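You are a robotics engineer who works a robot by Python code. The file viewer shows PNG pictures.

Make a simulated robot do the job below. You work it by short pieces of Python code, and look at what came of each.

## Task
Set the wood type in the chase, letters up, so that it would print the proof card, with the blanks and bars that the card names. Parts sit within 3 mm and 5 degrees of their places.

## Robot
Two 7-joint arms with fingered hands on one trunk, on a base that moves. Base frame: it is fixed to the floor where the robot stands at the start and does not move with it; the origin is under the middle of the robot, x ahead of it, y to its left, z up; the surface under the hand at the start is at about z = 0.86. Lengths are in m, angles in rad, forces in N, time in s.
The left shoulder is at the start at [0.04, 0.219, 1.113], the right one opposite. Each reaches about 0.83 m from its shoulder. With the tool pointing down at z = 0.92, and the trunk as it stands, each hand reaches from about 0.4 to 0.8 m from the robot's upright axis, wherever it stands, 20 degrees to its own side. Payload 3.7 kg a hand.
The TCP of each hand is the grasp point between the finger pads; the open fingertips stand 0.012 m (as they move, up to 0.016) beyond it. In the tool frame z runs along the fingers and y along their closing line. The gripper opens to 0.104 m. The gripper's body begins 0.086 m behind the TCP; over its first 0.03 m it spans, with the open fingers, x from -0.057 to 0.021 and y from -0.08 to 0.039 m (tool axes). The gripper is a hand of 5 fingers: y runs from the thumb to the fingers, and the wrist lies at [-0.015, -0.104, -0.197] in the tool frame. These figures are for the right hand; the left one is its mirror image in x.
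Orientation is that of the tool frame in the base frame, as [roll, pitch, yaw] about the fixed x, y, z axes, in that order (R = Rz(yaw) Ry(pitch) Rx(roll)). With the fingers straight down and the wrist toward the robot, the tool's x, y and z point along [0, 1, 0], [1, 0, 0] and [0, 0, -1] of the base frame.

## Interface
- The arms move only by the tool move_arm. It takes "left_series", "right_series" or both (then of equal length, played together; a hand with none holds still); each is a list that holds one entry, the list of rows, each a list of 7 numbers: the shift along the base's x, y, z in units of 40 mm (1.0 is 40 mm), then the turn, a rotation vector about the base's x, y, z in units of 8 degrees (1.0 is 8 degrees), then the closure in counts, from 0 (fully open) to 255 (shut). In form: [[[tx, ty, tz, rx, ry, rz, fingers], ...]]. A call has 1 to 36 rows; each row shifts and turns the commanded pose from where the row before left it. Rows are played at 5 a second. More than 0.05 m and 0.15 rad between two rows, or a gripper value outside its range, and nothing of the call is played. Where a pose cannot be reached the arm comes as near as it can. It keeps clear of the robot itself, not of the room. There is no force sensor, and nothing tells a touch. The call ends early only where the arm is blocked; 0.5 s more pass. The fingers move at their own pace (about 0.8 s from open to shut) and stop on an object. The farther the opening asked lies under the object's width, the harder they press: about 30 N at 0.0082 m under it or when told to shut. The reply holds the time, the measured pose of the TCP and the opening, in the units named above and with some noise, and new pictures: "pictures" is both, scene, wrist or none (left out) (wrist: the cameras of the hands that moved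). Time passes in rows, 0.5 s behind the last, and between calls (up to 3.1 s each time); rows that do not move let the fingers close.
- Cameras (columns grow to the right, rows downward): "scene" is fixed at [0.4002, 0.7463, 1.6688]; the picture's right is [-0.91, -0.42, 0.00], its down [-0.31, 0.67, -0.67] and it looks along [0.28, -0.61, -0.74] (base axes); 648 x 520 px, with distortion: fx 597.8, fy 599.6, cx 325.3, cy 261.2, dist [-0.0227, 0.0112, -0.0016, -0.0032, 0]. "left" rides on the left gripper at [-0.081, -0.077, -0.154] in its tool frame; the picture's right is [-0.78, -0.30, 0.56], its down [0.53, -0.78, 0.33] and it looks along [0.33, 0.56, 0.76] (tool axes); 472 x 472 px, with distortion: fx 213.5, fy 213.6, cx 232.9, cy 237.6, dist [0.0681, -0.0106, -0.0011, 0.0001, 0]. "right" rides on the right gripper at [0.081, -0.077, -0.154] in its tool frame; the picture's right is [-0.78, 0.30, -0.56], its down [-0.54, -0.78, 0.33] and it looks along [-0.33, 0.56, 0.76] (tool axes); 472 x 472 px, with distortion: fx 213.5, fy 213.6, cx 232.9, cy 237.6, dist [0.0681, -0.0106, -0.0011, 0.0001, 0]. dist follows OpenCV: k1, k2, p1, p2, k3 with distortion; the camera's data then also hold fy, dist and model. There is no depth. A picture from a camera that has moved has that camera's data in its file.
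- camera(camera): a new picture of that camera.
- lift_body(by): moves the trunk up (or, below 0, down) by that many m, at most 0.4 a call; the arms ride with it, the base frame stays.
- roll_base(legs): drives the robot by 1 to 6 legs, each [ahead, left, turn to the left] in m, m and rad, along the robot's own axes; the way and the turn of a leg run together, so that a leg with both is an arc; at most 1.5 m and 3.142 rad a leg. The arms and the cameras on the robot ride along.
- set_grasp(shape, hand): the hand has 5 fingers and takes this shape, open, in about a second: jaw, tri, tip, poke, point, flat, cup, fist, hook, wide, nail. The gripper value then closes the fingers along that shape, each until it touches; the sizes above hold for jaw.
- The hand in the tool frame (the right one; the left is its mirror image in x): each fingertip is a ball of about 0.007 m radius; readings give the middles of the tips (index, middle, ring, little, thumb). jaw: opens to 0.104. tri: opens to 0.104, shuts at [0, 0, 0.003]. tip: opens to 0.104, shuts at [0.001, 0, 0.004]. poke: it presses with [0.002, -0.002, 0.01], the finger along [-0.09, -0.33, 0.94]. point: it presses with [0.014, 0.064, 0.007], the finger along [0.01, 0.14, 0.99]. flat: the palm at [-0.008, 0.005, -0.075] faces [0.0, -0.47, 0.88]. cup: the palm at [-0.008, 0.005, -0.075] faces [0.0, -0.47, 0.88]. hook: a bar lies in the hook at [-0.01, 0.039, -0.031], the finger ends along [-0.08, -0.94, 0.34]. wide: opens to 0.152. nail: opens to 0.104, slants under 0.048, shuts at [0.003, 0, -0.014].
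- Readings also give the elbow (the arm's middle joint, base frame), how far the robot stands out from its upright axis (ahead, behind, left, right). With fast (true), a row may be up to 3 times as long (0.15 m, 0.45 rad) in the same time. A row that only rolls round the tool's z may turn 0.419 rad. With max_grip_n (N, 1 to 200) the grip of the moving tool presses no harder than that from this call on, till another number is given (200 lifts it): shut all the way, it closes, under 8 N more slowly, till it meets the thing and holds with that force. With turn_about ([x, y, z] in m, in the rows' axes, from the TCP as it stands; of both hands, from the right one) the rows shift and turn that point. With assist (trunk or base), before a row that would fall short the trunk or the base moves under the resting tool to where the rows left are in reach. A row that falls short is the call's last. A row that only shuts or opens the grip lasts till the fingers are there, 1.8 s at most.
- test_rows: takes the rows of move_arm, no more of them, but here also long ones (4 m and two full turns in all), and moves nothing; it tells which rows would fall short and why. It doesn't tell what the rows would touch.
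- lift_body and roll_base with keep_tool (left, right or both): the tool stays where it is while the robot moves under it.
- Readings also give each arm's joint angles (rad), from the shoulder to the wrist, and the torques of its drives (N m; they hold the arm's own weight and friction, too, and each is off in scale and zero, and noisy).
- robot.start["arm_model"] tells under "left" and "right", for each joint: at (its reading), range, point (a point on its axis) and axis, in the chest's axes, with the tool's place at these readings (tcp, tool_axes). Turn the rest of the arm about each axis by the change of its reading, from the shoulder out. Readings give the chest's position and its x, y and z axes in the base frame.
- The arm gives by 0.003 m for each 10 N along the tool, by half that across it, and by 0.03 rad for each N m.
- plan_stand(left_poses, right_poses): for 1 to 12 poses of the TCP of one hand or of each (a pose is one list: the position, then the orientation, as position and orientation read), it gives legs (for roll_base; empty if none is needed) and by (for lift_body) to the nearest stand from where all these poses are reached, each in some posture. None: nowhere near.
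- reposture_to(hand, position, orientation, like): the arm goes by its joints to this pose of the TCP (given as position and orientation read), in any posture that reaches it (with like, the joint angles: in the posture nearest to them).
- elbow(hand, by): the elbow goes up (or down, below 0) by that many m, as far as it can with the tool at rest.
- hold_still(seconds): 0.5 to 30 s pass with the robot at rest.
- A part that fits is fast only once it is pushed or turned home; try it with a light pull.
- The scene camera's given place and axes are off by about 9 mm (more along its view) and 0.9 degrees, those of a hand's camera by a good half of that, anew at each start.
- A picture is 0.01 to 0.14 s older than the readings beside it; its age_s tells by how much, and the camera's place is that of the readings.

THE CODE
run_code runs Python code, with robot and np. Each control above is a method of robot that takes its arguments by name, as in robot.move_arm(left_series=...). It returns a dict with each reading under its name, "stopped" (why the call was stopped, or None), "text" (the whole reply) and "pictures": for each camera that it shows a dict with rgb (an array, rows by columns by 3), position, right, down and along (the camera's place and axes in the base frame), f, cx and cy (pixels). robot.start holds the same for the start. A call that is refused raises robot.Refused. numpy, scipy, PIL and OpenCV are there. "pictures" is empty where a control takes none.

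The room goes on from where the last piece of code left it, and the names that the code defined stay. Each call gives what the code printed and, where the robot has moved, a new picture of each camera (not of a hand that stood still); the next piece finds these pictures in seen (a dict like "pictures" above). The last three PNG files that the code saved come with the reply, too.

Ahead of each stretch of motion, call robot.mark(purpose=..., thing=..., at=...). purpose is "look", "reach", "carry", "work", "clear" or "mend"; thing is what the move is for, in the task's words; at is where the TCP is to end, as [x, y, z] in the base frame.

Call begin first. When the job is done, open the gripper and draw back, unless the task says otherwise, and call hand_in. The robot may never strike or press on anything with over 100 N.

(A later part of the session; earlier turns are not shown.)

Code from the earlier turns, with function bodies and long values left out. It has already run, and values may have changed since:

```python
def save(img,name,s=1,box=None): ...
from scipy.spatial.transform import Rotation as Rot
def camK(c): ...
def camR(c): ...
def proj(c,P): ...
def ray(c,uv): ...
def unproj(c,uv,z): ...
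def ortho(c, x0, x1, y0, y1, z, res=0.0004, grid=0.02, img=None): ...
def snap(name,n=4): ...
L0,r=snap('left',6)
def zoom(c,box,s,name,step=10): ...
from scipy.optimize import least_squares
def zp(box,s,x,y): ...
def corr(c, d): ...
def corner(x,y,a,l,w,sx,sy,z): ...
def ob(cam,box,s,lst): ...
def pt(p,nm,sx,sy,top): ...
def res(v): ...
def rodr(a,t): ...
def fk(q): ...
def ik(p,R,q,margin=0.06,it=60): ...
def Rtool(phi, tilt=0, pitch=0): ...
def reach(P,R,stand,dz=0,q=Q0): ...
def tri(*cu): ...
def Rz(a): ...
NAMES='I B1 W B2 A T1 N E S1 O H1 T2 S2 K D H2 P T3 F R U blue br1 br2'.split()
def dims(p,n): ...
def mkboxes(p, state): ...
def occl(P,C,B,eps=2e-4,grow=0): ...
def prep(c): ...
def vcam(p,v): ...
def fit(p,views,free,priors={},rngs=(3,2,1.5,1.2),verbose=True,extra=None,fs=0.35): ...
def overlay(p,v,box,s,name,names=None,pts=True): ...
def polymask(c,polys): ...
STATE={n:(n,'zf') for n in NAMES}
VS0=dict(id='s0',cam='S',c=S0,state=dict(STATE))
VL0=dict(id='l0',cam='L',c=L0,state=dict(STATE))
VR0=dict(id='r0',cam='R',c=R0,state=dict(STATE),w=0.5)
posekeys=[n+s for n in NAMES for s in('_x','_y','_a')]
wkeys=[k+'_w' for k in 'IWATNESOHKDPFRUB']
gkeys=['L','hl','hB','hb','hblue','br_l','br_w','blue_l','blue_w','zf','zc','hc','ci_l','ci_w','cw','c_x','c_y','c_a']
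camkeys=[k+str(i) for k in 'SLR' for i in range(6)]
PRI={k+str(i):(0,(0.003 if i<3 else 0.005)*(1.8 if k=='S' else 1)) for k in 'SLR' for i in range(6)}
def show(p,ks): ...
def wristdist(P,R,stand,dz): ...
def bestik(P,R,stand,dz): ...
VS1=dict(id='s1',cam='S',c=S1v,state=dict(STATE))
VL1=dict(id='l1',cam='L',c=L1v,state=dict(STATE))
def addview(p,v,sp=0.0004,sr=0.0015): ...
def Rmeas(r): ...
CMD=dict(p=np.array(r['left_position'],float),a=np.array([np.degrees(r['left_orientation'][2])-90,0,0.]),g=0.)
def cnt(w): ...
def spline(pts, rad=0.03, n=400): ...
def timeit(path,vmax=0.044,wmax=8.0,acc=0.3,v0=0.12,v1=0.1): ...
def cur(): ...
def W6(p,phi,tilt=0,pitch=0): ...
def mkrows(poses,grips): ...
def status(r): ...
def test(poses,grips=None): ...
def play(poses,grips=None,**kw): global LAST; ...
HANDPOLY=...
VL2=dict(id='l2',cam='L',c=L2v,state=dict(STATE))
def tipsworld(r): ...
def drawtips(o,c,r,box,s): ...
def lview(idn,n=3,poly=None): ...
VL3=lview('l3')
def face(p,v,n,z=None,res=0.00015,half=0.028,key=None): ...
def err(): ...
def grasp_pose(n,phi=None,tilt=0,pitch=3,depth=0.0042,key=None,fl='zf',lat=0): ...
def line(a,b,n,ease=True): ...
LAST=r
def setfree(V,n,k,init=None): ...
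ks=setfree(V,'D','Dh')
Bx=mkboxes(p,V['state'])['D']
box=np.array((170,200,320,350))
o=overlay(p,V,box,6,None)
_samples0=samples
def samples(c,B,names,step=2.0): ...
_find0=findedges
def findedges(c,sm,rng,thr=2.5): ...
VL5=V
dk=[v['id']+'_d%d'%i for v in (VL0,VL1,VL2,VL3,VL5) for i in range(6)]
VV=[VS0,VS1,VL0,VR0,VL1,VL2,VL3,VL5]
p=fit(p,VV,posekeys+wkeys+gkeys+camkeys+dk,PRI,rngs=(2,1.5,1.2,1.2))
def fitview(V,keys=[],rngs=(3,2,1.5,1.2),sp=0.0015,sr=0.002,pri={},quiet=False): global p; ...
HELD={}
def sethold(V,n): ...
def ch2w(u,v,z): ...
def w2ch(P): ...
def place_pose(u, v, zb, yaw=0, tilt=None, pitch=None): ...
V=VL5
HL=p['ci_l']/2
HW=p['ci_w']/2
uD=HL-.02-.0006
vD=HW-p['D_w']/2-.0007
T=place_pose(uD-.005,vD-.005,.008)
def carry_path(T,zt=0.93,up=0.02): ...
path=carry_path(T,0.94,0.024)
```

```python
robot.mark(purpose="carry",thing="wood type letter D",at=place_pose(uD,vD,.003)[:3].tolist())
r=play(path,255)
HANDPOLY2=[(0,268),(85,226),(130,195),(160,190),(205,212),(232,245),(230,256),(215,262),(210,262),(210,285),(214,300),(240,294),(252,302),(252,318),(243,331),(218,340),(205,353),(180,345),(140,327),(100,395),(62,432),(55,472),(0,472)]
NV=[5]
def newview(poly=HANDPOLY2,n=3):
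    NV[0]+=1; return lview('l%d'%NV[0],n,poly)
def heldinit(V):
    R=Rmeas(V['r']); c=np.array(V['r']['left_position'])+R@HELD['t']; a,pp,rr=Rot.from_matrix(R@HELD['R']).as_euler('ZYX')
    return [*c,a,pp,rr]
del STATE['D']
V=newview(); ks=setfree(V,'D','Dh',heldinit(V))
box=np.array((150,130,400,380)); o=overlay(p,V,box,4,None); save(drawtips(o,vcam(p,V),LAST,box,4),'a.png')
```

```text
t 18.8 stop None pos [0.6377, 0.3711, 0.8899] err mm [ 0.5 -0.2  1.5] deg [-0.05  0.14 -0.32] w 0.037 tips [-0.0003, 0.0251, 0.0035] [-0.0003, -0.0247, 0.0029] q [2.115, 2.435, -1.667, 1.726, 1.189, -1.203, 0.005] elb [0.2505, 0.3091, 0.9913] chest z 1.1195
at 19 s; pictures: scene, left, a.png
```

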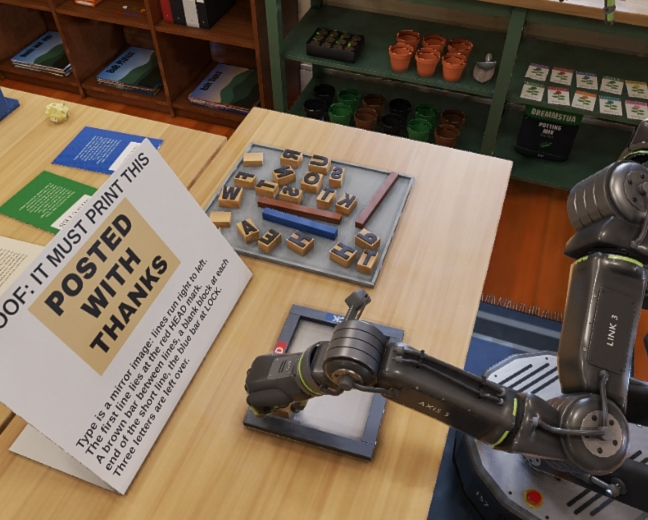

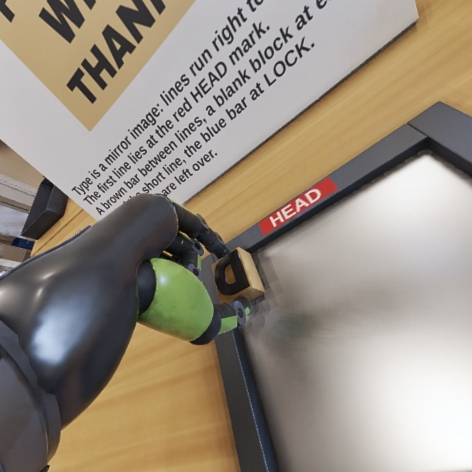

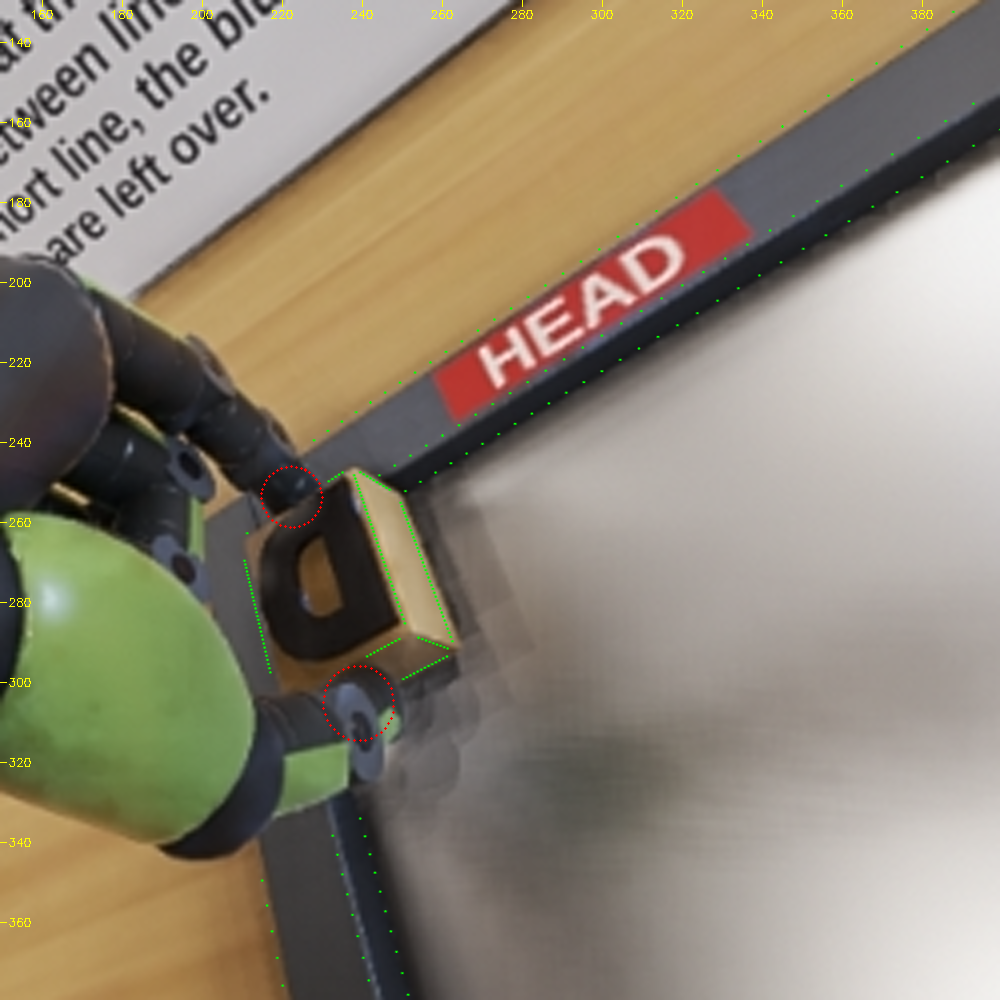

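```python
WALLS=['wH','wF','wL','wR']
VL6=V; V['use']=WALLS; dk+=addview(p,V,0.0007,0.002); VV.append(V)
p=fit(p,VV,posekeys+wkeys+gkeys+camkeys+dk,PRI,rngs=(3,2,1.5,1.2))
show(p,gkeys); show(p,camkeys); show(p,dk[-6:])
def heldfit(V,n,use=None,sp=0.001,sr=0.002,extra=[],rngs=(3,2,1.5,1.2),pri={}):
    # camera pose first (from the fixed things), then the held part
    global p
    k=n+'h'; ks=setfree(V,n,k,heldinit(V))
    V['use']=use or [m for m in list(V['state'])+WALLS if m!=n]
    fitview(V,extra,sp=sp,sr=sr,rngs=rngs,pri=pri)
    c=V['tcp']+V['R']@HELD['t']; a,pp,rr=Rot.from_matrix(V['R']@HELD['R']).as_euler('ZYX')
    for kk,b in zip(ks,[*c,a,pp,rr]): p[kk]=b
    e0=V['e']; u0=V['use']; V['use']=[n]
    pr={ks[0]:(c[0],.002),ks[1]:(c[1],.002),ks[2]:(c[2],.0005),ks[3]:(a,.04),ks[4]:(pp,.012),ks[5]:(rr,.02)}
    p=fit(p,[V],ks,pr,rngs=(2.5,2,1.5,1.2),verbose=False)
    V['e']={k_:np.concatenate([e0[k_],V['e'][k_]]) for k_ in('q',)}; V['use']=u0
    sethold(V,n); q=w2ch([p[k+'_x'],p[k+'_y'],p[k+'_z']]); q[2]-=dims(p,n)[2]/2
    yaw=(np.degrees(p[k+'_a']-p['c_a'])+90)%180-90
    print('in chase u,v,foot mm',(q*1000).round(2),'yaw %.1f pitch %.1f roll %.1f'%(yaw,np.degrees(p[k+'_p']),np.degrees(p[k+'_r'])),'sd',[round(p['_sd'][x]*1000,1) for x in ks])
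    return q,yaw
def pic(V,box=(160,180,340,360),s=5,name='a.png'):
    box=np.array(box); o=overlay(p,V,box,s,None); save(drawtips(o,vcam(p,V),dict(V['r'],left_position=V.get('tcp',V['r']['left_position'])),box,s),name)
q,yaw=heldfit(V,'D'); pic(V)
HL=p['ci_l']/2; HW=p['ci_w']/2; print(HL,HW)
```

```text
rng 3 n 8415 med 0.172
rng 2 n 8419 med 0.165
rng 1.5 n 8400 med 0.16
rng 1.2 n 8291 med 0.157
L 39.8±0.1, hl 20.0±0.1, hB 14.1±0.3, hb 13.9±0.1, hblue 18.6±0.1, br_l 170.0±0.3, br_w 15.8±0.1, blue_l 151.2±0.4, blue_w 15.9±0.2, zf 865.1±1.7, zc 861.8±1.7, hc 12.2±0.2, ci_l 153.8±0.3, ci_w 188.0±0.4, cw 19.6±0.1, c_x 596.3±0.6, c_y 291.4±0.6, c_a 7.5±0.1
S0 6.4±2.0, S1 -5.0±1.9, S2 -0.5±2.1, S3 -0.6±1.4, S4 5.7±1.7, S5 12.7±1.5, L0 1.6±1.0, L1 -1.2±0.7, L2 3.7±1.3, L3 -9.2±1.3, L4 7.9±1.1, L5 2.8±1.3, R0 -1.6±1.6, R1 0.9±1.3, R2 -4.5±1.6, R3 0.5±2.3, R4 -8.3±2.5, R5 -6.4±1.9
l6_d0 -0.3±0.5, l6_d1 -0.6±0.6, l6_d2 -0.2±0.7, l6_d3 0.7±1.8, l6_d4 -0.7±1.8, l6_d5 1.0±1.4
tcp by picture - reading mm [ 0.51 -0.13  0.71] rot [ 0.05 -0.   -0.05] n 164
held D [-3.1  0.   8.6]
in chase u,v,foot mm [52.34 70.34 10.29] yaw 0.4 pitch 0.1 roll -0.1 sd [np.float64(0.3), np.float64(0.3), np.float64(0.5), np.float64(14.6), np.float64(11.9), np.float64(19.3)]
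0.07688277820966646 0.09400565437362474
at 19 s; pictures: a.png
```

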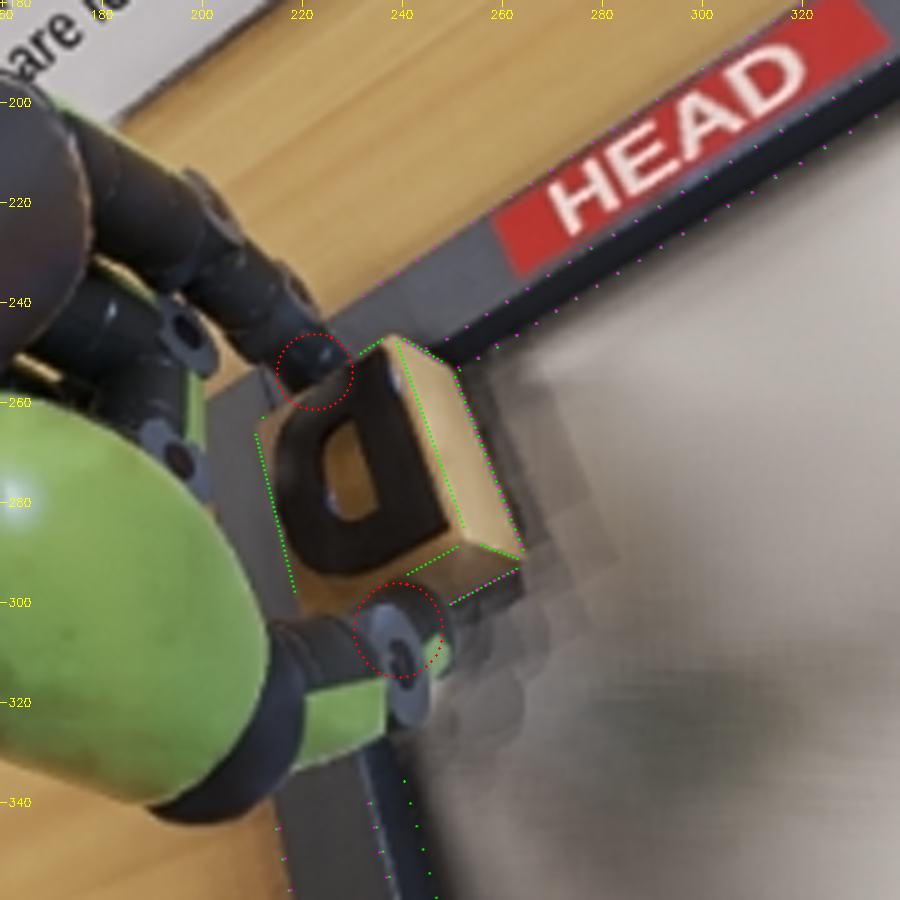

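```python
def nudge(q,yaw,u,v,zb,n=3,lead=True,tyaw=0):
    d=Rz(p['c_a'])@(np.array([u,v,zb])-q); a=cur(); b=a.copy(); b[:3]+=d; dy=tyaw-yaw
    if abs(dy)>0.7: b[3]+=dy
    P=line(a,b,n)
    return P
uD=HL-.02-.0005; vD=HW-p['D_w']/2-.0006
r=play(nudge(q,yaw,uD,vD,.003))
V=newview(); q,yaw=heldfit(V,'D'); pic(V); print('want',uD,vD)
```

```text
t 19.8 stop None pos [0.6405, 0.3756, 0.8872] err mm [ 0.1 -2.8  6.1] deg [-0.25 -0.06 -0.38] w 0.0366 tips [-0.0003, 0.0251, 0.0035] [-0.0001, -0.0255, 0.0026] q [2.138, 2.428, -1.667, 1.689, 1.189, -1.204, -0.03] elb [0.2541, 0.3093, 0.9894] chest z 1.1185
tcp by picture - reading mm [-0.05  0.14  0.33] rot [ 0.05  0.03 -0.03] n 168
held D [-1.9  0.4  8.6]
in chase u,v,foot mm [55.6  76.    7.22] yaw 0.4 pitch 0.0 roll -0.5 sd [np.float64(0.3), np.float64(0.3), np.float64(0.5), np.float64(15.1), np.float64(11.9), np.float64(19.6)]
want 0.05638277820966646 0.07701957705268325
at 20 s; pictures: scene, right, left, a.png
```

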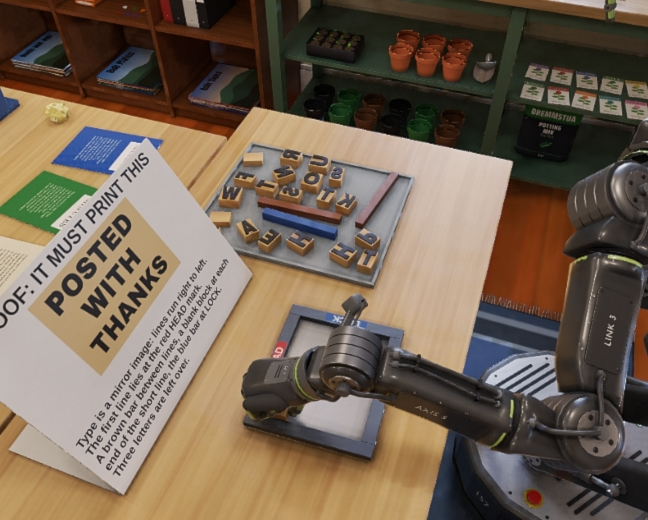

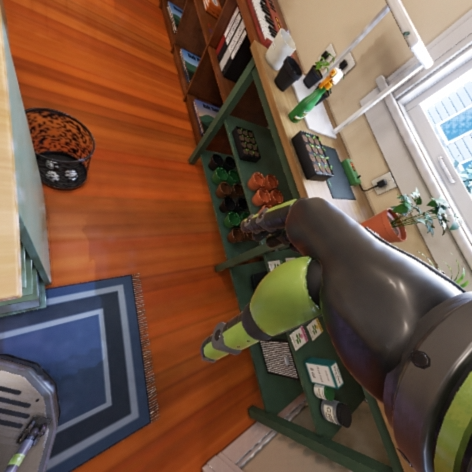

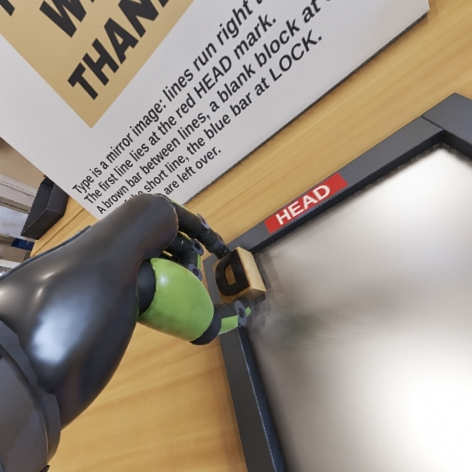

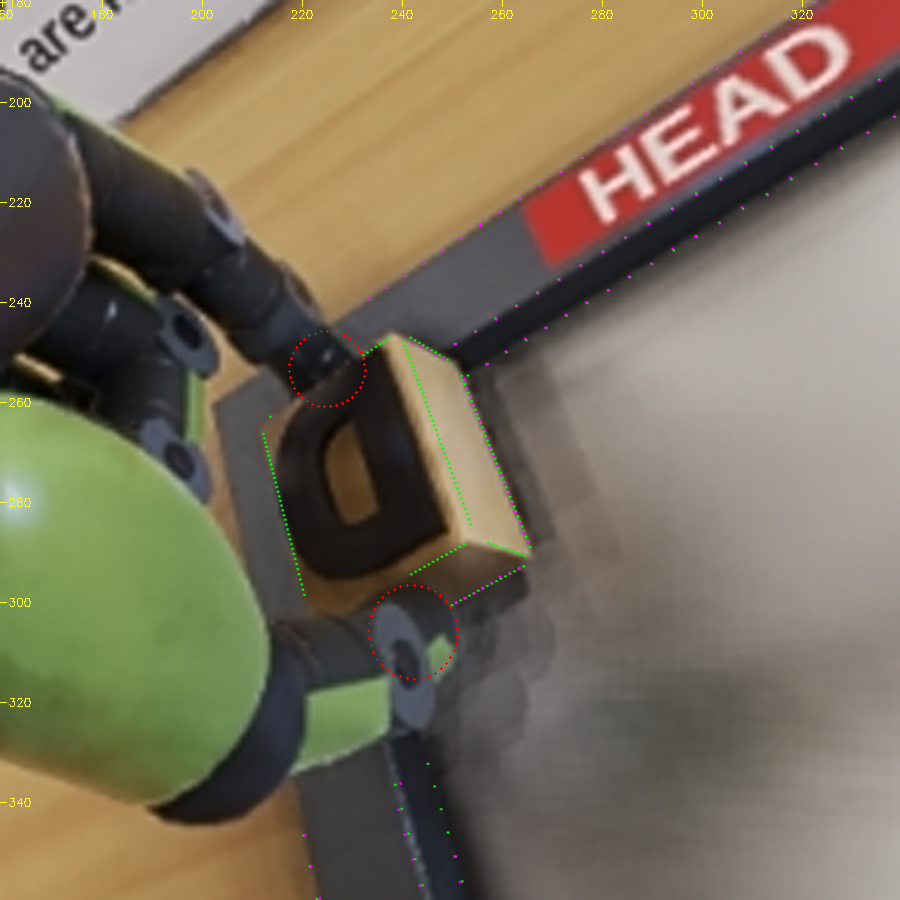

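```python
c=L0; r0=robot.start; Rm=Rmeas(r0); MOUNT=(c['position']-r0['left_position'])@Rm; MR=camR(c)@Rm; print(MOUNT)
def tcpof(c):
    R=camR(c).T@MR; return c['position']-R@MOUNT,R
for v in (VL2,VL3,VL5,VL6,V): print(tcpof(v['c'])[0].round(4),v['r']['left_position'],v['c']['sd'].round(5))
c,_=snap('left',1); print(tcpof(c)[0].round(4),CMD['p'].round(4))
print(LAST['left_joint torques'],VL6['r']['left_joint torques']); print(LAST['text'])
```

```text
[-0.07973731 -0.07722551 -0.15306613]
Traceback (most recent call last):
  File "code28", line 5, in <module>
    for v in (VL2,VL3,VL5,VL6,V): print(tcpof(v['c'])[0].round(4),v['r']['left_position'],v['c']['sd'].round(5))
                                                                  ~^^^^^
KeyError: 'r'
at 20 s; pictures: none, as the robot has not moved
```

```python
for v in (VL3,VL5,VL6,V): print(tcpof(v['c'])[0].round(4),v['r']['left_position'],v['c']['sd'].round(5))
c,_=snap('left',1); print(tcpof(c)[0].round(4),CMD['p'].round(4))
print(LAST['left_joint torques'],VL6['r']['left_joint torques']); print(LAST['text'])
```

```text
[ 0.7303 -0.1574  0.9123] [0.7297, -0.1583, 0.9123] [0. 0. 0.]
[ 0.7262 -0.1539  0.8826] [0.7243, -0.1551, 0.8831] [0. 0. 0.]
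[0.6386 0.3693 0.8882] [0.6377, 0.3711, 0.8899] [0. 0. 0.]
[0.6413 0.3759 0.8868] [0.6405, 0.3756, 0.8872] [0. 0. 0.]
[0.6413 0.3759 0.8868] [0.6404 0.3784 0.8811]
[-5.46, -7.75, 7.1, 0.44, -0.69, 0.77, -0.04] [-4.97, -8.57, 7.92, 1.65, -0.22, 0.78, 0.05]
t: 19.8
left_position: [0.6405, 0.3756, 0.8872]
left_orientation: [3.1, 0.003, 1.713]
left_gripper_width: 0.0366
left_shape: tip
left_fingertips: [[-0.0003, 0.0251, 0.0035], [0.0092, -0.0018, -0.0592], [0.0254, -0.0032, -0.0656], [0.0369, -0.006, -0.0702], [-0.0001, -0.0255, 0.0026]]
left_joint angles: [2.138, 2.428, -1.667, 1.689, 1.189, -1.204, -0.03]
left_joint torques: [-5.46, -7.75, 7.1, 0.44, -0.69, 0.77, -0.04]
left_elbow: [0.2541, 0.3093, 0.9894]
right_position: [0.4016, -0.5384, 1.138]
right_orientation: [-3.142, 0.001, 0.96]
right_gripper_width: 0.1036
right_shape: jaw
right_fingertips: [[0.0059, 0.0577, 0.0027], [-0.011, 0.0585, 0.0048], [-0.0286, 0.059, -0.0007], [-0.0429, 0.0566, -0.0192], [-0.0004, -0.0589, 0.002]]
right_joint angles: [1.655, 0.682, -0.892, 1.927, -1.897, 1.977, -2.114]
right_joint torques: [14.04, 0.82, 6.71, -3.75, -0.59, -0.54, 0.03]
right_elbow: [0.1306, -0.6408, 1.1478]
left joints allow a turn about the tool's z of: [2.094, -3.142]
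trunk travel left (down, up): [-0.35, 0.121]
robot x, y, heading: [0.1202, -0.1435, -0.611]
stands out: [0.533, 0.375, 0.778, 0.482]
chest position: [0.1229, -0.1379, 1.1185]
chest axes: [[0.8192, -0.5735, 0.0002], [0.5735, 0.8192, -0.0008], [0.0003, 0.0008, 1.0]]
at 20 s; pictures: none, as the robot has not moved
```

```python
VL0['r']=robot.start; VL7=V
def ik_fk_tcp(r):
    pp,R,_,_=fk(np.array(r['left_joint angles'])); A=np.array(r['chest axes']).T
    return np.array(r['chest position'])+A@pp
for v in (VL0,VL3,VL5,VL6,VL7):
    r_=v['r']; c=v['c']; R=Rmeas(r_)
    print(v['id'],'mount',((c['position']-r_['left_position'])@R*1000).round(1),'rot',np.degrees(Rot.from_matrix(MR.T@camR(c)@R).as_rotvec()).round(2),'fk-reading',((ik_fk_tcp(r_)-r_['left_position'])*1000).round(1),'pic-corr',(np.array([p[v['id']+'_d%d'%i] for i in range(3)])@camR(c)*1000).round(1))
print(seen['left']['position'],V['c']['position'])
a=np.hstack([zoom(v['c'],(195,230,275,335),6,None) for v in(VL5,VL6,VL7)]); save(a,'a.png')
```

```text
l0 mount [ -79.7  -77.2 -153.1] rot [-0. -0. -0.] fk-reading [ 0.1  1.9 -4.5] pic-corr [-0.3  0.2 -0. ]
l3 mount [ -80.1  -76.6 -153.4] rot [-0.    0.18 -0.02] fk-reading [-0.6  0.6 -6.2] pic-corr [-0.1  0.1 -0.5]
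l5 mount [ -81.5  -77.2 -152.5] rot [0.21 0.19 0.03] fk-reading [ 3.   1.  -4.8] pic-corr [ 1.2 -0.8  0.8]
l6 mount [ -81.   -76.5 -151.7] rot [0.06 0.33 0.2 ] fk-reading [ 0.7  0.8 -7.1] pic-corr [ 0.4 -0.2  0.6]
l7 mount [ -79.3  -76.5 -152.7] rot [0.09 0.15 0.08] fk-reading [ 0.4  3.2 -7.1] pic-corr [-0.   0.1  0.3]
[0.5697 0.2858 1.0368] [0.5697 0.2858 1.0368]
at 20 s; pictures: a.png
```

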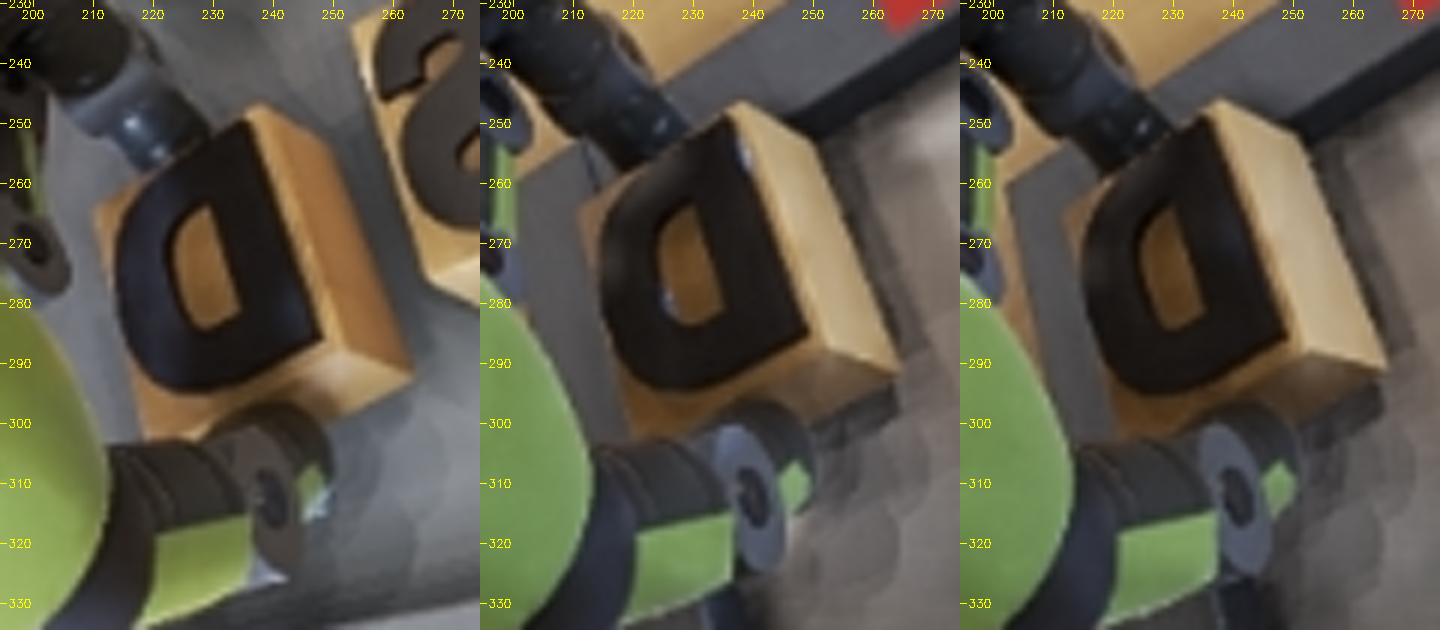

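```python
MOUNT=np.array([-0.0803,-0.0768,-0.1527]); MR=MR@Rot.from_rotvec(np.radians([0.07,0.17,0.06])).as_matrix()
CAM_T=None
def fitview(V,keys=[],rngs=(3,2,1.5,1.2),sp=0.0015,sr=0.002,pri={},quiet=False):
    global p
    ks=addview(p,V,sp,sr)
    p=fit(p,[V],ks+keys,{**PRI,**pri},rngs=rngs,verbose=False)
    t0,R0_=tcpof(V['c'])
    c0=corr(V['c'],[p['L%d'%i] for i in range(6)]); c1=vcam(p,V)
    t=(t0-c0['position'])@camR(c0).T
    V['tcp']=c1['position']+t@camR(c1); V['R']=camR(c1).T@camR(c0)@R0_
    if not quiet: print('tcp by picture',V['tcp'].round(4),'- cmd',((V['tcp']-CMD['p'])*1000).round(1),'- camdata',((V['tcp']-t0)*1000).round(1),'rot-cmd',np.degrees(Rot.from_matrix(V['R']@Rtool(*CMD['a']).T).as_rotvec()).round(2),'n',len(V['e']['q']))
def heldfit(V,n,use=None,sp=0.001,sr=0.002,extra=[],rngs=(3,2,1.5,1.2),pri={},sroll=0.06):
    global p
    k=n+'h'; ks=setfree(V,n,k,heldinit(V))
    V['use']=use or [m for m in list(V['state'])+WALLS if m!=n]
    fitview(V,extra,sp=sp,sr=sr,rngs=rngs,pri=pri)
    c=V['tcp']+V['R']@HELD['t']; a,pp,rr=Rot.from_matrix(V['R']@HELD['R']).as_euler('ZYX')
    for kk,b in zip(ks,[*c,a,pp,rr]): p[kk]=b
    e0=V['e']; u0=V['use']; V['use']=[n]
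    bar=n[0]=='b'
    pr={ks[0]:(c[0],.002),ks[1]:(c[1],.002),ks[2]:(c[2],.0005),ks[3]:(a,.04),ks[4]:(pp,sroll if bar else .012),ks[5]:(rr,.02 if bar else sroll)}
    p=fit(p,[V],ks,pr,rngs=(2.5,2,1.5,1.2),verbose=False)
    V['e']={k_:np.concatenate([e0[k_],V['e'][k_]]) for k_ in('q',)}; V['use']=u0
    sethold(V,n); q=w2ch([p[k+'_x'],p[k+'_y'],p[k+'_z']]); q[2]-=dims(p,n)[2]/2
    yaw=(np.degrees(p[k+'_a']-p['c_a'])+45)%90-45
    print('in chase u,v,foot mm',(q*1000).round(2),'yaw %.1f pitch %.1f roll %.1f'%(yaw,np.degrees(p[k+'_p']),np.degrees(p[k+'_r'])),'sd',np.round([p['_sd'][x]*1000 for x in ks],1))
    return q,yaw
def findedges(c,sm,rng,thr=2.5):
    e=_find0(c,sm,rng,thr)
    wood=np.array([n[0] not in'wb' for n in e['nm']],bool)
    keep=~(e['inner']&wood&(e['ax']==1))
    return {k:v[keep] for k,v in e.items()}
r=robot.hold_still(seconds=0.5); LAST=r; status(r); print(r['left_joint torques'],r['right_position'],r['chest position'])
V=newview(); q,yaw=heldfit(V,'D',sroll=0.2); pic(V)
```

```text
t 20.3 stop None pos [0.6405, 0.3756, 0.8872] err mm [ 0.1 -2.8  6.1] deg [-0.2   0.01 -0.21] w 0.0366 tips [-0.0003, 0.0251, 0.0035] [-0.0001, -0.0255, 0.0026] q [2.138, 2.428, -1.669, 1.689, 1.189, -1.204, -0.03] elb [0.2541, 0.3093, 0.9894] chest z 1.1185
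[-5.11, -7.32, 7.45, 0.21, -0.68, 0.59, -0.07] [0.4015, -0.5385, 1.1377] [0.1228, -0.138, 1.1185]
tcp by picture [0.6405 0.3768 0.8876] - cmd [ 0.2 -1.7  6.5] - camdata [-0.1  0.   0.4] rot-cmd [-0.15 -0.03 -0.36] n 166
held D [-2.7  0.   8.6]
in chase u,v,foot mm [55.44 76.21  7.24] yaw -0.1 pitch 0.0 roll -6.2 sd [ 0.3  0.3  0.5 10.6 11.4 25. ]
at 20 s; pictures: scene, a.png
```

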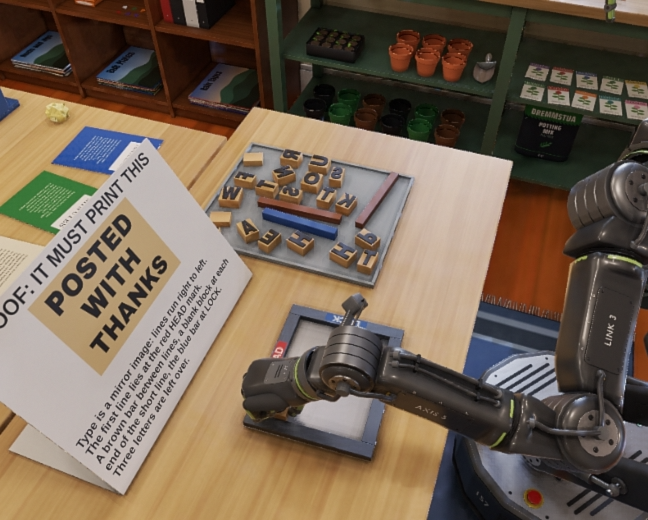

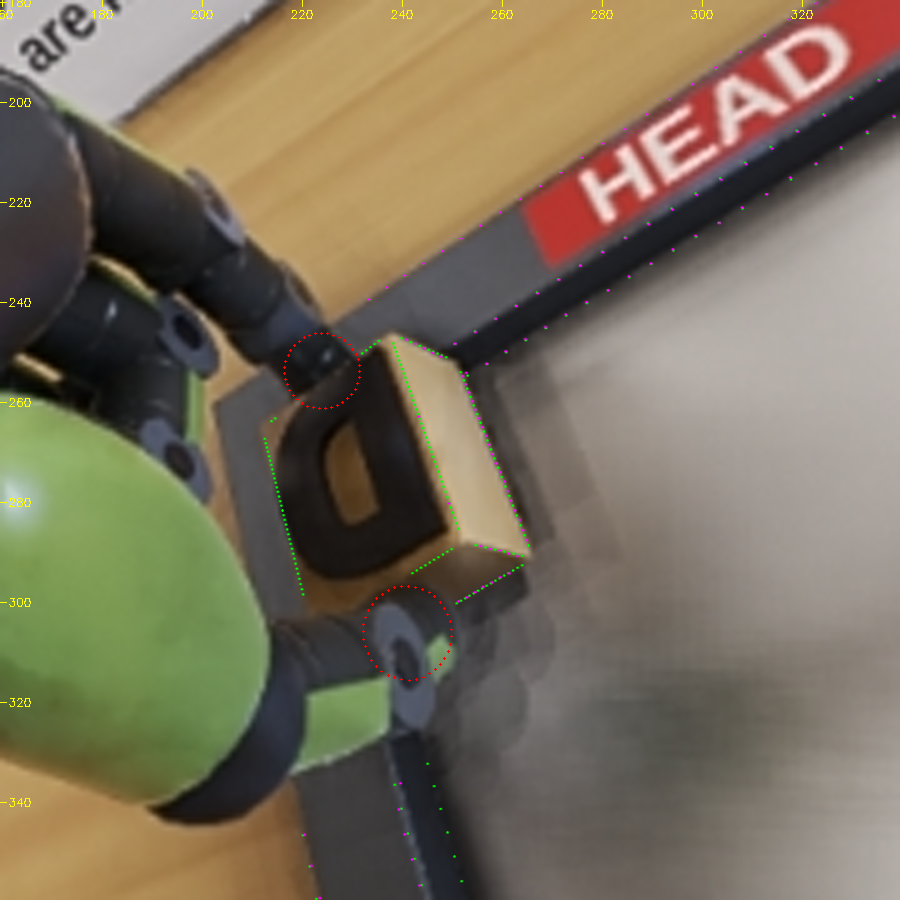

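```python
for v in (VL0,VL3,VL5,VL6,VL7,V):
    r_=v['r']; A=np.array(r_['chest axes']).T
    print(r_['t'],'R',r_['right_position'],r_['right_joint angles'],'chest',r_['chest position'],r_['chest axes'][2],'Lq',r_['left_joint angles'])
def jac(r):
    pp,R,ax,ps=fk(np.array(r['left_joint angles'])); A=np.array(r['chest axes']).T
    return A@np.cross(ax,pp-ps).T
J=jac(LAST); print(J.round(2))
dt=np.array(LAST['left_joint torques'])-VL6['r']['left_joint torques']; print(dt,np.linalg.lstsq(J.T,dt,rcond=None)[0])
```

```text
0.0 R [0.4559, -0.1714, 1.134] [1.649, 0.684, -0.899, 1.934, -1.899, 1.972, -2.108] chest [0.0001, -0.0021, 1.1187] [-0.0004, -0.0019, 1.0] Lq [1.431, 0.74, -0.712, 1.756, 1.051, -1.89, 0.682]
10.4 R [0.4008, -0.5393, 1.1333] [1.641, 0.691, -0.894, 1.948, -1.901, 1.97, -2.103] chest [0.1256, -0.1404, 1.1205] [0.0021, -0.0013, 1.0] Lq [1.756, 0.565, -1.977, 1.121, 1.733, -2.004, 2.951]
14.3 R [0.4009, -0.5393, 1.1335] [1.644, 0.689, -0.892, 1.943, -1.899, 1.974, -2.105] chest [0.1263, -0.1398, 1.1192] [0.0021, -0.0014, 1.0] Lq [1.772, 0.508, -2.149, 1.093, 1.829, -1.916, 2.939]
18.8 R [0.4016, -0.5389, 1.134] [1.644, 0.689, -0.894, 1.937, -1.901, 1.97, -2.11] chest [0.1234, -0.1369, 1.1195] [0.0006, 0.0013, 1.0] Lq [2.115, 2.435, -1.667, 1.726, 1.189, -1.203, 0.005]
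19.8 R [0.4016, -0.5384, 1.138] [1.655, 0.682, -0.892, 1.927, -1.897, 1.977, -2.114] chest [0.1229, -0.1379, 1.1185] [0.0003, 0.0008, 1.0] Lq [2.138, 2.428, -1.667, 1.689, 1.189, -1.204, -0.03]
20.3 R [0.4015, -0.5385, 1.1377] [1.655, 0.682, -0.892, 1.927, -1.897, 1.977, -2.114] chest [0.1228, -0.138, 1.1185] [0.0002, 0.0007, 1.0] Lq [2.138, 2.428, -1.669, 1.689, 1.189, -1.204, -0.03]
[[ 0.19 -0.37  0.06  0.1   0.03  0.19  0.02]
 [-0.13  0.2   0.18 -0.3  -0.22  0.03 -0.03]
 [ 0.09 -0.27  0.38  0.15  0.02  0.11  0.01]]
[-0.14  1.25 -0.47 -1.44 -0.46 -0.19 -0.12] [ 0.73226842  2.90847471 -3.03114016]
at 20 s; pictures: none, as the robot has not moved
```

```python
def status(r):
    R=Rmeas(r); e=Rot.from_matrix(R@Rtool(*CMD['a']).T).as_rotvec()
    print('t',r['t'],'stop',r['stopped'],'pos',r['left_position'],'err mm',((np.array(r['left_position'])-CMD['p'])*1000).round(1),'deg',np.degrees(e).round(2),'w',r['left_gripper_width'],'tips',r['left_fingertips'][0],r['left_fingertips'][4],'q',r['left_joint angles'],'tau',r['left_joint torques'],'elb',r['left_elbow'],'chest',r['chest position'],'R',r['right_position'])
r=play(nudge(q,yaw,uD,q[1],.0032,n=2))
V=newview(); q,yaw=heldfit(V,'D',sroll=0.2); pic(V)
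```

```text
t 21.0 stop None pos [0.6419, 0.376, 0.8862] err mm [ 0.6 -2.5  9.1] deg [-0.1  -0.33 -0.27] w 0.0365 tips [-0.0004, 0.0234, 0.0026] [0.0007, -0.026, 0.0031] q [2.142, 2.429, -1.672, 1.688, 1.187, -1.194, -0.031] tau [-5.39, -5.41, 4.89, -0.98, -0.81, 0.06, -0.19] elb [0.2548, 0.3074, 0.9882] chest [0.1231, -0.1391, 1.12] R [0.4009, -0.5402, 1.1374]
tcp by picture [0.6412 0.3776 0.8868] - cmd [-0.1 -0.9  9.7] - camdata [-0.1  0.   0.2] rot-cmd [-0.02 -0.43 -0.34] n 170
held D [-2.5 -0.4  8.6]
in chase u,v,foot mm [55.87 77.17  6.47] yaw -0.1 pitch -0.4 roll -5.6 sd [ 0.3  0.3  0.5 11.1 11.4 31.9]
at 21 s; pictures: scene, a.png
```

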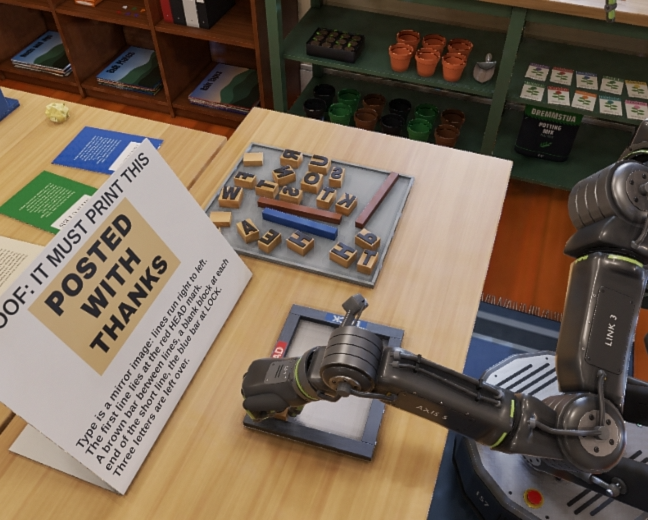

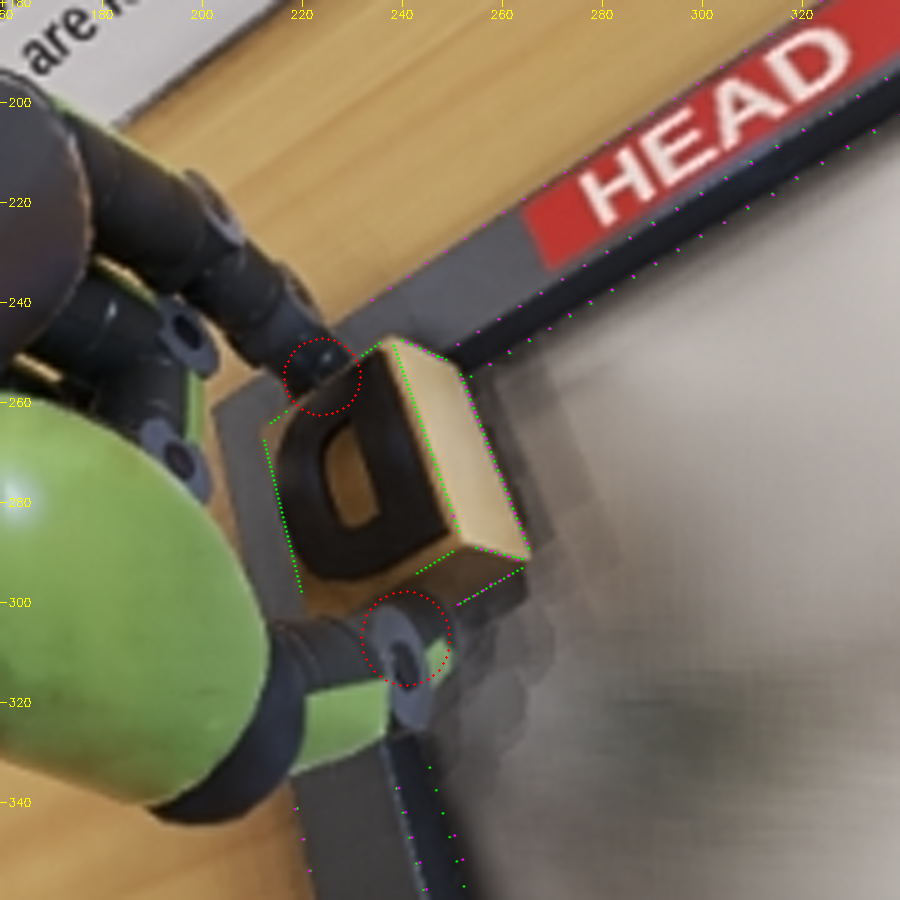

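```python
robot.mark(purpose="clear",thing="wood type letter D",at=(CMD['p']+[0,0,0.03]).tolist())
a=cur(); b=a+[0,0,.005,0,0,0]
r=play([b,b,b],[255,cnt(.044),cnt(.044)])
STATE['D']=('Dc','zc'); P=ch2w(uD,vD,0); p['Dc_x'],p['Dc_y'],p['Dc_a']=P[0],P[1],p['c_a']
V=newview(HANDPOLY); V['use']=WALLS; fitview(V)
ks=setfree(V,'D','Dh',[P[0],P[1],p['zc']+.01,p['c_a'],0,0]); V['use']=['D']
p=fit(p,[V],ks,{ks[2]:(p['zc']+.01,.003),ks[4]:(0,.01),ks[5]:(0,.03)},verbose=False); show(p,ks); print(w2ch([p[k] for k in ks[:3]])*1000)
pic(V)
```

```text
t 22.6 stop None pos [0.641, 0.3781, 0.8874] err mm [-0.3 -0.4  5.3] deg [-0.02 -0.03 -0.32] w 0.0425 tips [-0.0007, 0.0282, 0.0041] [-0.0001, -0.0302, 0.0026] q [2.135, 2.426, -1.667, 1.688, 1.189, -1.201, -0.028] tau [-5.2, -7.93, 7.0, 1.19, -0.18, 0.51, 0.0] elb [0.2558, 0.3101, 0.9898] chest [0.1229, -0.1376, 1.1187] R [0.4008, -0.5392, 1.1383]
tcp by picture [0.6408 0.3775 0.8883] - cmd [-0.5 -1.1  6.2] - camdata [ 0.2 -0.2  1.2] rot-cmd [-0.07  0.03 -0.27] n 172
Dh_x 642.4±0.8, Dh_y 373.9±0.9, Dh_z 872.0±2.3, Dh_a 7.0±0.6, Dh_p -0.0±0.6, Dh_r 1.0±0.9
[56.49819016 75.82071843 10.19383247]
at 23 s; pictures: scene, left, a.png
```

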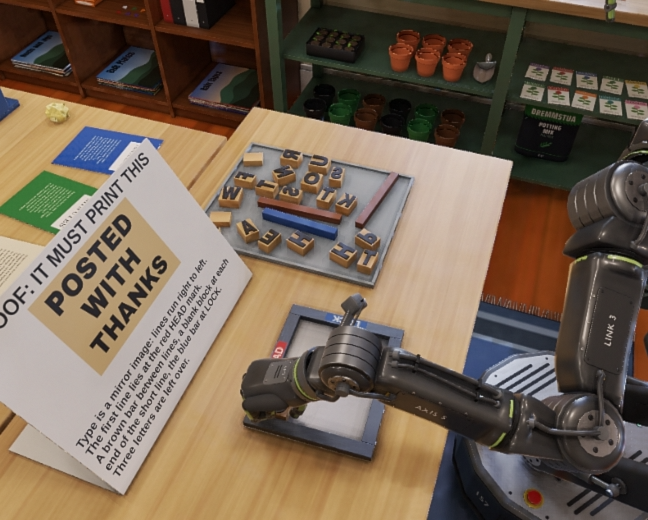

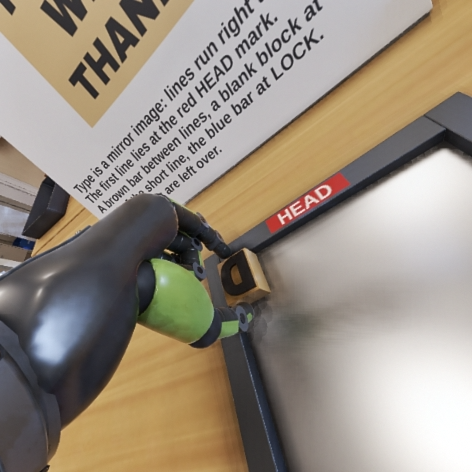

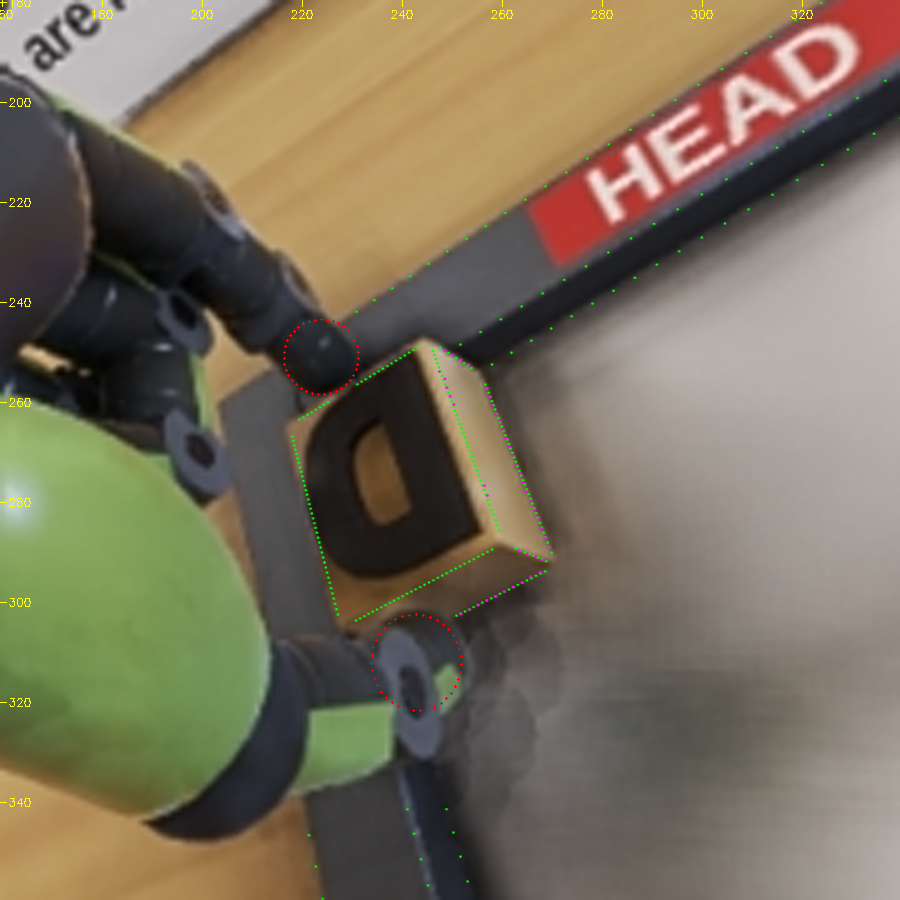

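```python
def settle(V,n):
    global p
    k=n+'c'; P=[p[n+'h_x'],p[n+'h_y']]; p[k+'_x'],p[k+'_y']=P; p[k+'_a']=p[n+'h_a']
    STATE[n]=(k,'zc'); V['state'][n]=(k,'zc'); u0=V.get('use'); V['use']=[n]
    p=fit(p,[V],[k+'_x',k+'_y',k+'_a'],verbose=False,rngs=(3,2,1.5,1.2)); V['use']=u0; rep([n])
def rep(ns=None):
    for n in ns or [m for m in STATE if STATE[m][1]=='zc']:
        k=STATE[n][0]; q=w2ch([p[k+'_x'],p[k+'_y'],0])*1000; l,w,h=np.array(dims(p,n))*1000
        if n[:2]=='br': l,w=w,l
        print('%s u %.1f (%.1f..%.1f) v %.1f (%.1f..%.1f) yaw %.1f'%(n,q[0],q[0]+l/2,q[0]-l/2,q[1],q[1]+w/2,q[1]-w/2,(np.degrees(p[k+'_a']-p['c_a'])+45)%90-45))
settle(V,'D'); VL9=V; CHV=[VL6,VL9]
# card: two sloping faces
cf=np.array([.8101,.1507,.862]); cr=np.array([.9616,.1621,1.121]); cd=np.array([-.0314,.420,0]); cb=cr+(cr-cf)*[1,1,-1]
CARD=np.array([a+(cr-a)*s+cd*t for a in(cf,cb) for s in np.linspace(0,1,60) for t in np.r_[np.linspace(0,.15,16),np.linspace(.2,1,25)]])
from scipy.spatial import cKDTree
CT=cKDTree(CARD)
HS=[([0,.028,.003],.008),([0,-.03,.003],.009),([0,.04,-.03],.012),([0,-.045,-.035],.012),([0,-.05,-.07],.02),([0,.025,-.07],.018),([.045,.02,-.06],.016),([.045,.015,-.085],.016),([.02,.025,-.07],.018),([.035,-.02,-.1],.025),([0,-.02,-.1],.025),([.03,-.055,-.115],.028),([0,-.055,-.115],.025),([.015,-.071,-.153],.045),([.015,-.104,-.197],.058),([-.081,-.077,-.154],.035)]
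HSP=np.array([h[0] for h in HS]); HSR=np.array([h[1] for h in HS])
def cardclear(path):
    best=(9,)
    for i,w in enumerate(np.atleast_2d(path)):
        d=CT.query(w[:3]+HSP@Rtool(*w[3:]).T)[0]-HSR
        if d.min()<best[0]: best=(round(float(d.min()),3),i,int(d.argmin()))
    return best
def fingerclear(n,G,w=0.048):
    # room for both tips at the pick
    R=Rtool(*G[3:]); B=mkboxes(p,STATE); out=[]
    for t in([0,w/2+.0065,.004],[0,-w/2-.0085,.003]):
        P=G[:3]+R@t; P[2]-=.004; best=(9,'')
        for m,(c,Rb,h) in B.items():
            if m==n: continue
            d=np.linalg.norm(np.maximum(np.abs((P-c)@Rb)-h,0))-.007
            if d<best[0]: best=(round(float(d*1000),1) /1000,m)
        out.append(best)
    return out
for n in 'E T1 T2 T3 S1 S2 O P H1 H2 W I B1 B2 A N K'.split():
    G=grasp_pose(n,depth=.002); print(n,G[3].round(),fingerclear(n,G),cardclear(G),cardclear(grasp_pose(n,tilt=12)))
def reach_path(Hh,zt=0.925,up=0.014,via=None):
    a=cur(); b=a.copy(); b[2]=max(zt,a[2]+.002); d=Hh.copy(); d[2]=max(zt,Hh[2]+.002)
    pts=[a,b]+([via] if via is not None else [])+[d,Hh]
    rad=[max(.002,b[2]-a[2]-up)]+([.1] if via is not None else [])+[.03]
    return timeit(spline(pts,rad=rad))
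G=grasp_pose('E',tilt=12,depth=.002); Hh=G+[0,0,.018,0,0,0]
path=reach_path(Hh); print(len(path),cardclear(path),test(path)['text'][:150])
```

```text
D u 56.6 (76.5..36.7) v 75.9 (92.3..59.5) yaw -0.6
E -100.0 [(0.0193, 'blue'), (0.0317, 'A')] (0.013, 0, 11) (0.026, 0, 3)
T1 3.0 [(-0.0048, 'F'), (-0.0057, 'S1')] (0.144, 0, 7) (0.16, 0, 6)
T2 -90.0 [(0.0103, 'S2'), (-0.0005, 'br1')] (0.122, 0, 14) (0.148, 0, 14)
T3 -89.0 [(-0.0035, 'P'), (0.026600000000000002, 'H2')] (0.179, 0, 11) (0.189, 0, 1)
S1 3.0 [(-0.0037, 'T1'), (0.0156, 'T2')] (0.144, 0, 6) (0.159, 0, 6)
S2 -79.0 [(0.0169, 'U'), (0.008400000000000001, 'T2')] (0.178, 0, 14) (0.205, 0, 14)
O -85.0 [(0.004200000000000001, 'U'), (0.0015, 'S1')] (0.123, 0, 14) (0.146, 0, 14)
P 163.0 [(0.013099999999999999, 'T3'), (0.0173, 'br2')] (0.137, 0, 15) (0.105, 0, 15)
H1 -12.0 [(0.0045, 'E'), (0.0225, 'H2')] (0.07, 0, 6) (0.083, 0, 6)
H2 -12.0 [(0.0212, 'blue'), (-0.004200000000000001, 'T3')] (0.135, 0, 6) (0.145, 0, 0)
W -74.0 [(0.008, 'F'), (0.0077, 'B1')] (-0.011, 0, 14) (0.014, 0, 14)
I 13.0 [(0.026, 'B1'), (0.0192, 'A')] (-0.0, 0, 9) (0.021, 0, 9)
B1 23.0 [(0.0225, 'I'), (0.015099999999999999, 'A')] (0.048, 0, 9) (0.065, 0, 7)
B2 27.0 [(0.046299999999999994, 'F'), (0.0212, 'R')] (0.23, 0, 7) (0.245, 0, 6)
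A -34.0 [(0.013699999999999999, 'B1'), (0.0021000000000000003, 'E')] (0.021, 0, 9) (0.042, 0, 9)
N 51.0 [(0.0079, 'T1'), (0.0135, 'R')] (0.198, 0, 6) (0.207, 0, 6)
K -95.0 [(0.027899999999999998, 'T2'), (-0.0053, 'br1')] (0.145, 0, 14) (0.171, 0, 14)
18 (0.034, 17, 3) every row is in reach
left fingertips at the last pose, as now bent (base frame): [[0.805, 0.051, 0.902], [0.809, 0.084, 0.958], [0.823, 0.086, 0.969]
at 23 s; pictures: scene
```

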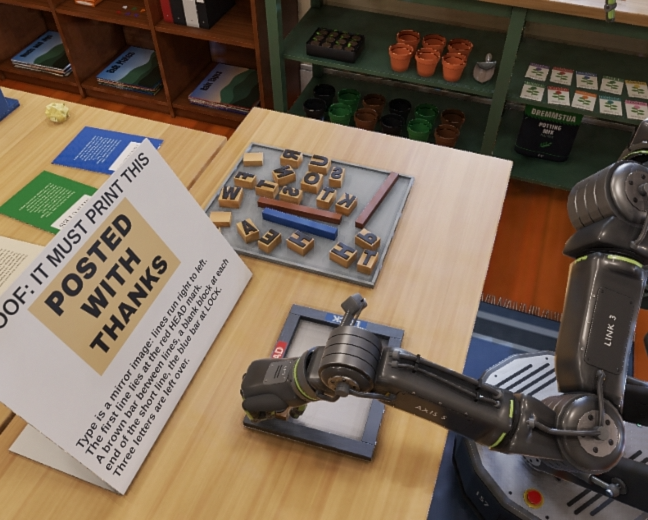

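```python
def goto_pick(n,G,w=0.05,hover=.018,label=None,via=None,zt=0.925):
    Hh=G+[0,0,hover,0,0,0]; path=reach_path(Hh,via=via,zt=zt); cc=cardclear(path); t=test(path)['text']
    print(len(path),'card',cc,t.split('\n')[0])
    assert t.startswith('every row') and cc[0]>0.008
    robot.mark(purpose="reach",thing=label or "wood type letter "+n[0],at=G[:3].tolist())
    g0=CMD['g']; z0=CMD['p'][2]; k=int(np.argmax(path[:,2]>z0+.016))+1
    r=play(path,[g0 if i<k else cnt(w) for i in range(len(path))])
    return look_pick(n)
def look_pick(n):
    global p
    V=newview(HANDPOLY); V['use']=[m for m in V['state'] if m!=n and V['state'][m][1]=='zf']+WALLS; fitview(V)
    ks=[n+'_x',n+'_y',n+'_a']; old=np.array([p[k] for k in ks]); e0=V['e']; u0=V['use']; V['use']=[n]
    p=fit(p,[V],ks,{ks[0]:(old[0],.001),ks[1]:(old[1],.001),ks[2]:(old[2],.02)},verbose=False); V['use']=u0
    V['e']={'q':np.concatenate([e0['q'],V['e']['q']])}
    print(n,'moved by fit',((np.array([p[k] for k in ks])-old)*[1000,1000,57.3]).round(1))
    pic(V,(150,170,370,390),4); return V
V=goto_pick('E',G)
```

```text
18 card (0.034, 17, 3) every row is in reach
t 27.3 stop None pos [0.8103, 0.0791, 0.9036] err mm [ 0.2  1.3 -0.8] deg [-0.12  0.05  0.23] w 0.05 tips [0.0, 0.0319, 0.0039] [-0.0001, -0.0335, 0.0028] q [1.902, 1.408, -2.084, 1.018, 2.44, -1.3, -1.778] tau [7.28, -5.61, 7.42, -1.79, 0.55, 0.25, 0.05] elb [0.5162, 0.234, 1.1253] chest [0.126, -0.1384, 1.1184] R [0.4029, -0.5396, 1.1329]
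tcp by picture [0.8106 0.0802 0.9041] - cmd [ 0.5  2.4 -0.3] - camdata [ 1.7  0.4 -0.9] rot-cmd [0.1  0.21 0.07] n 923
E moved by fit [ 0.2 -0.2 -0.1]
at 27 s; pictures: scene, right, left, a.png
```

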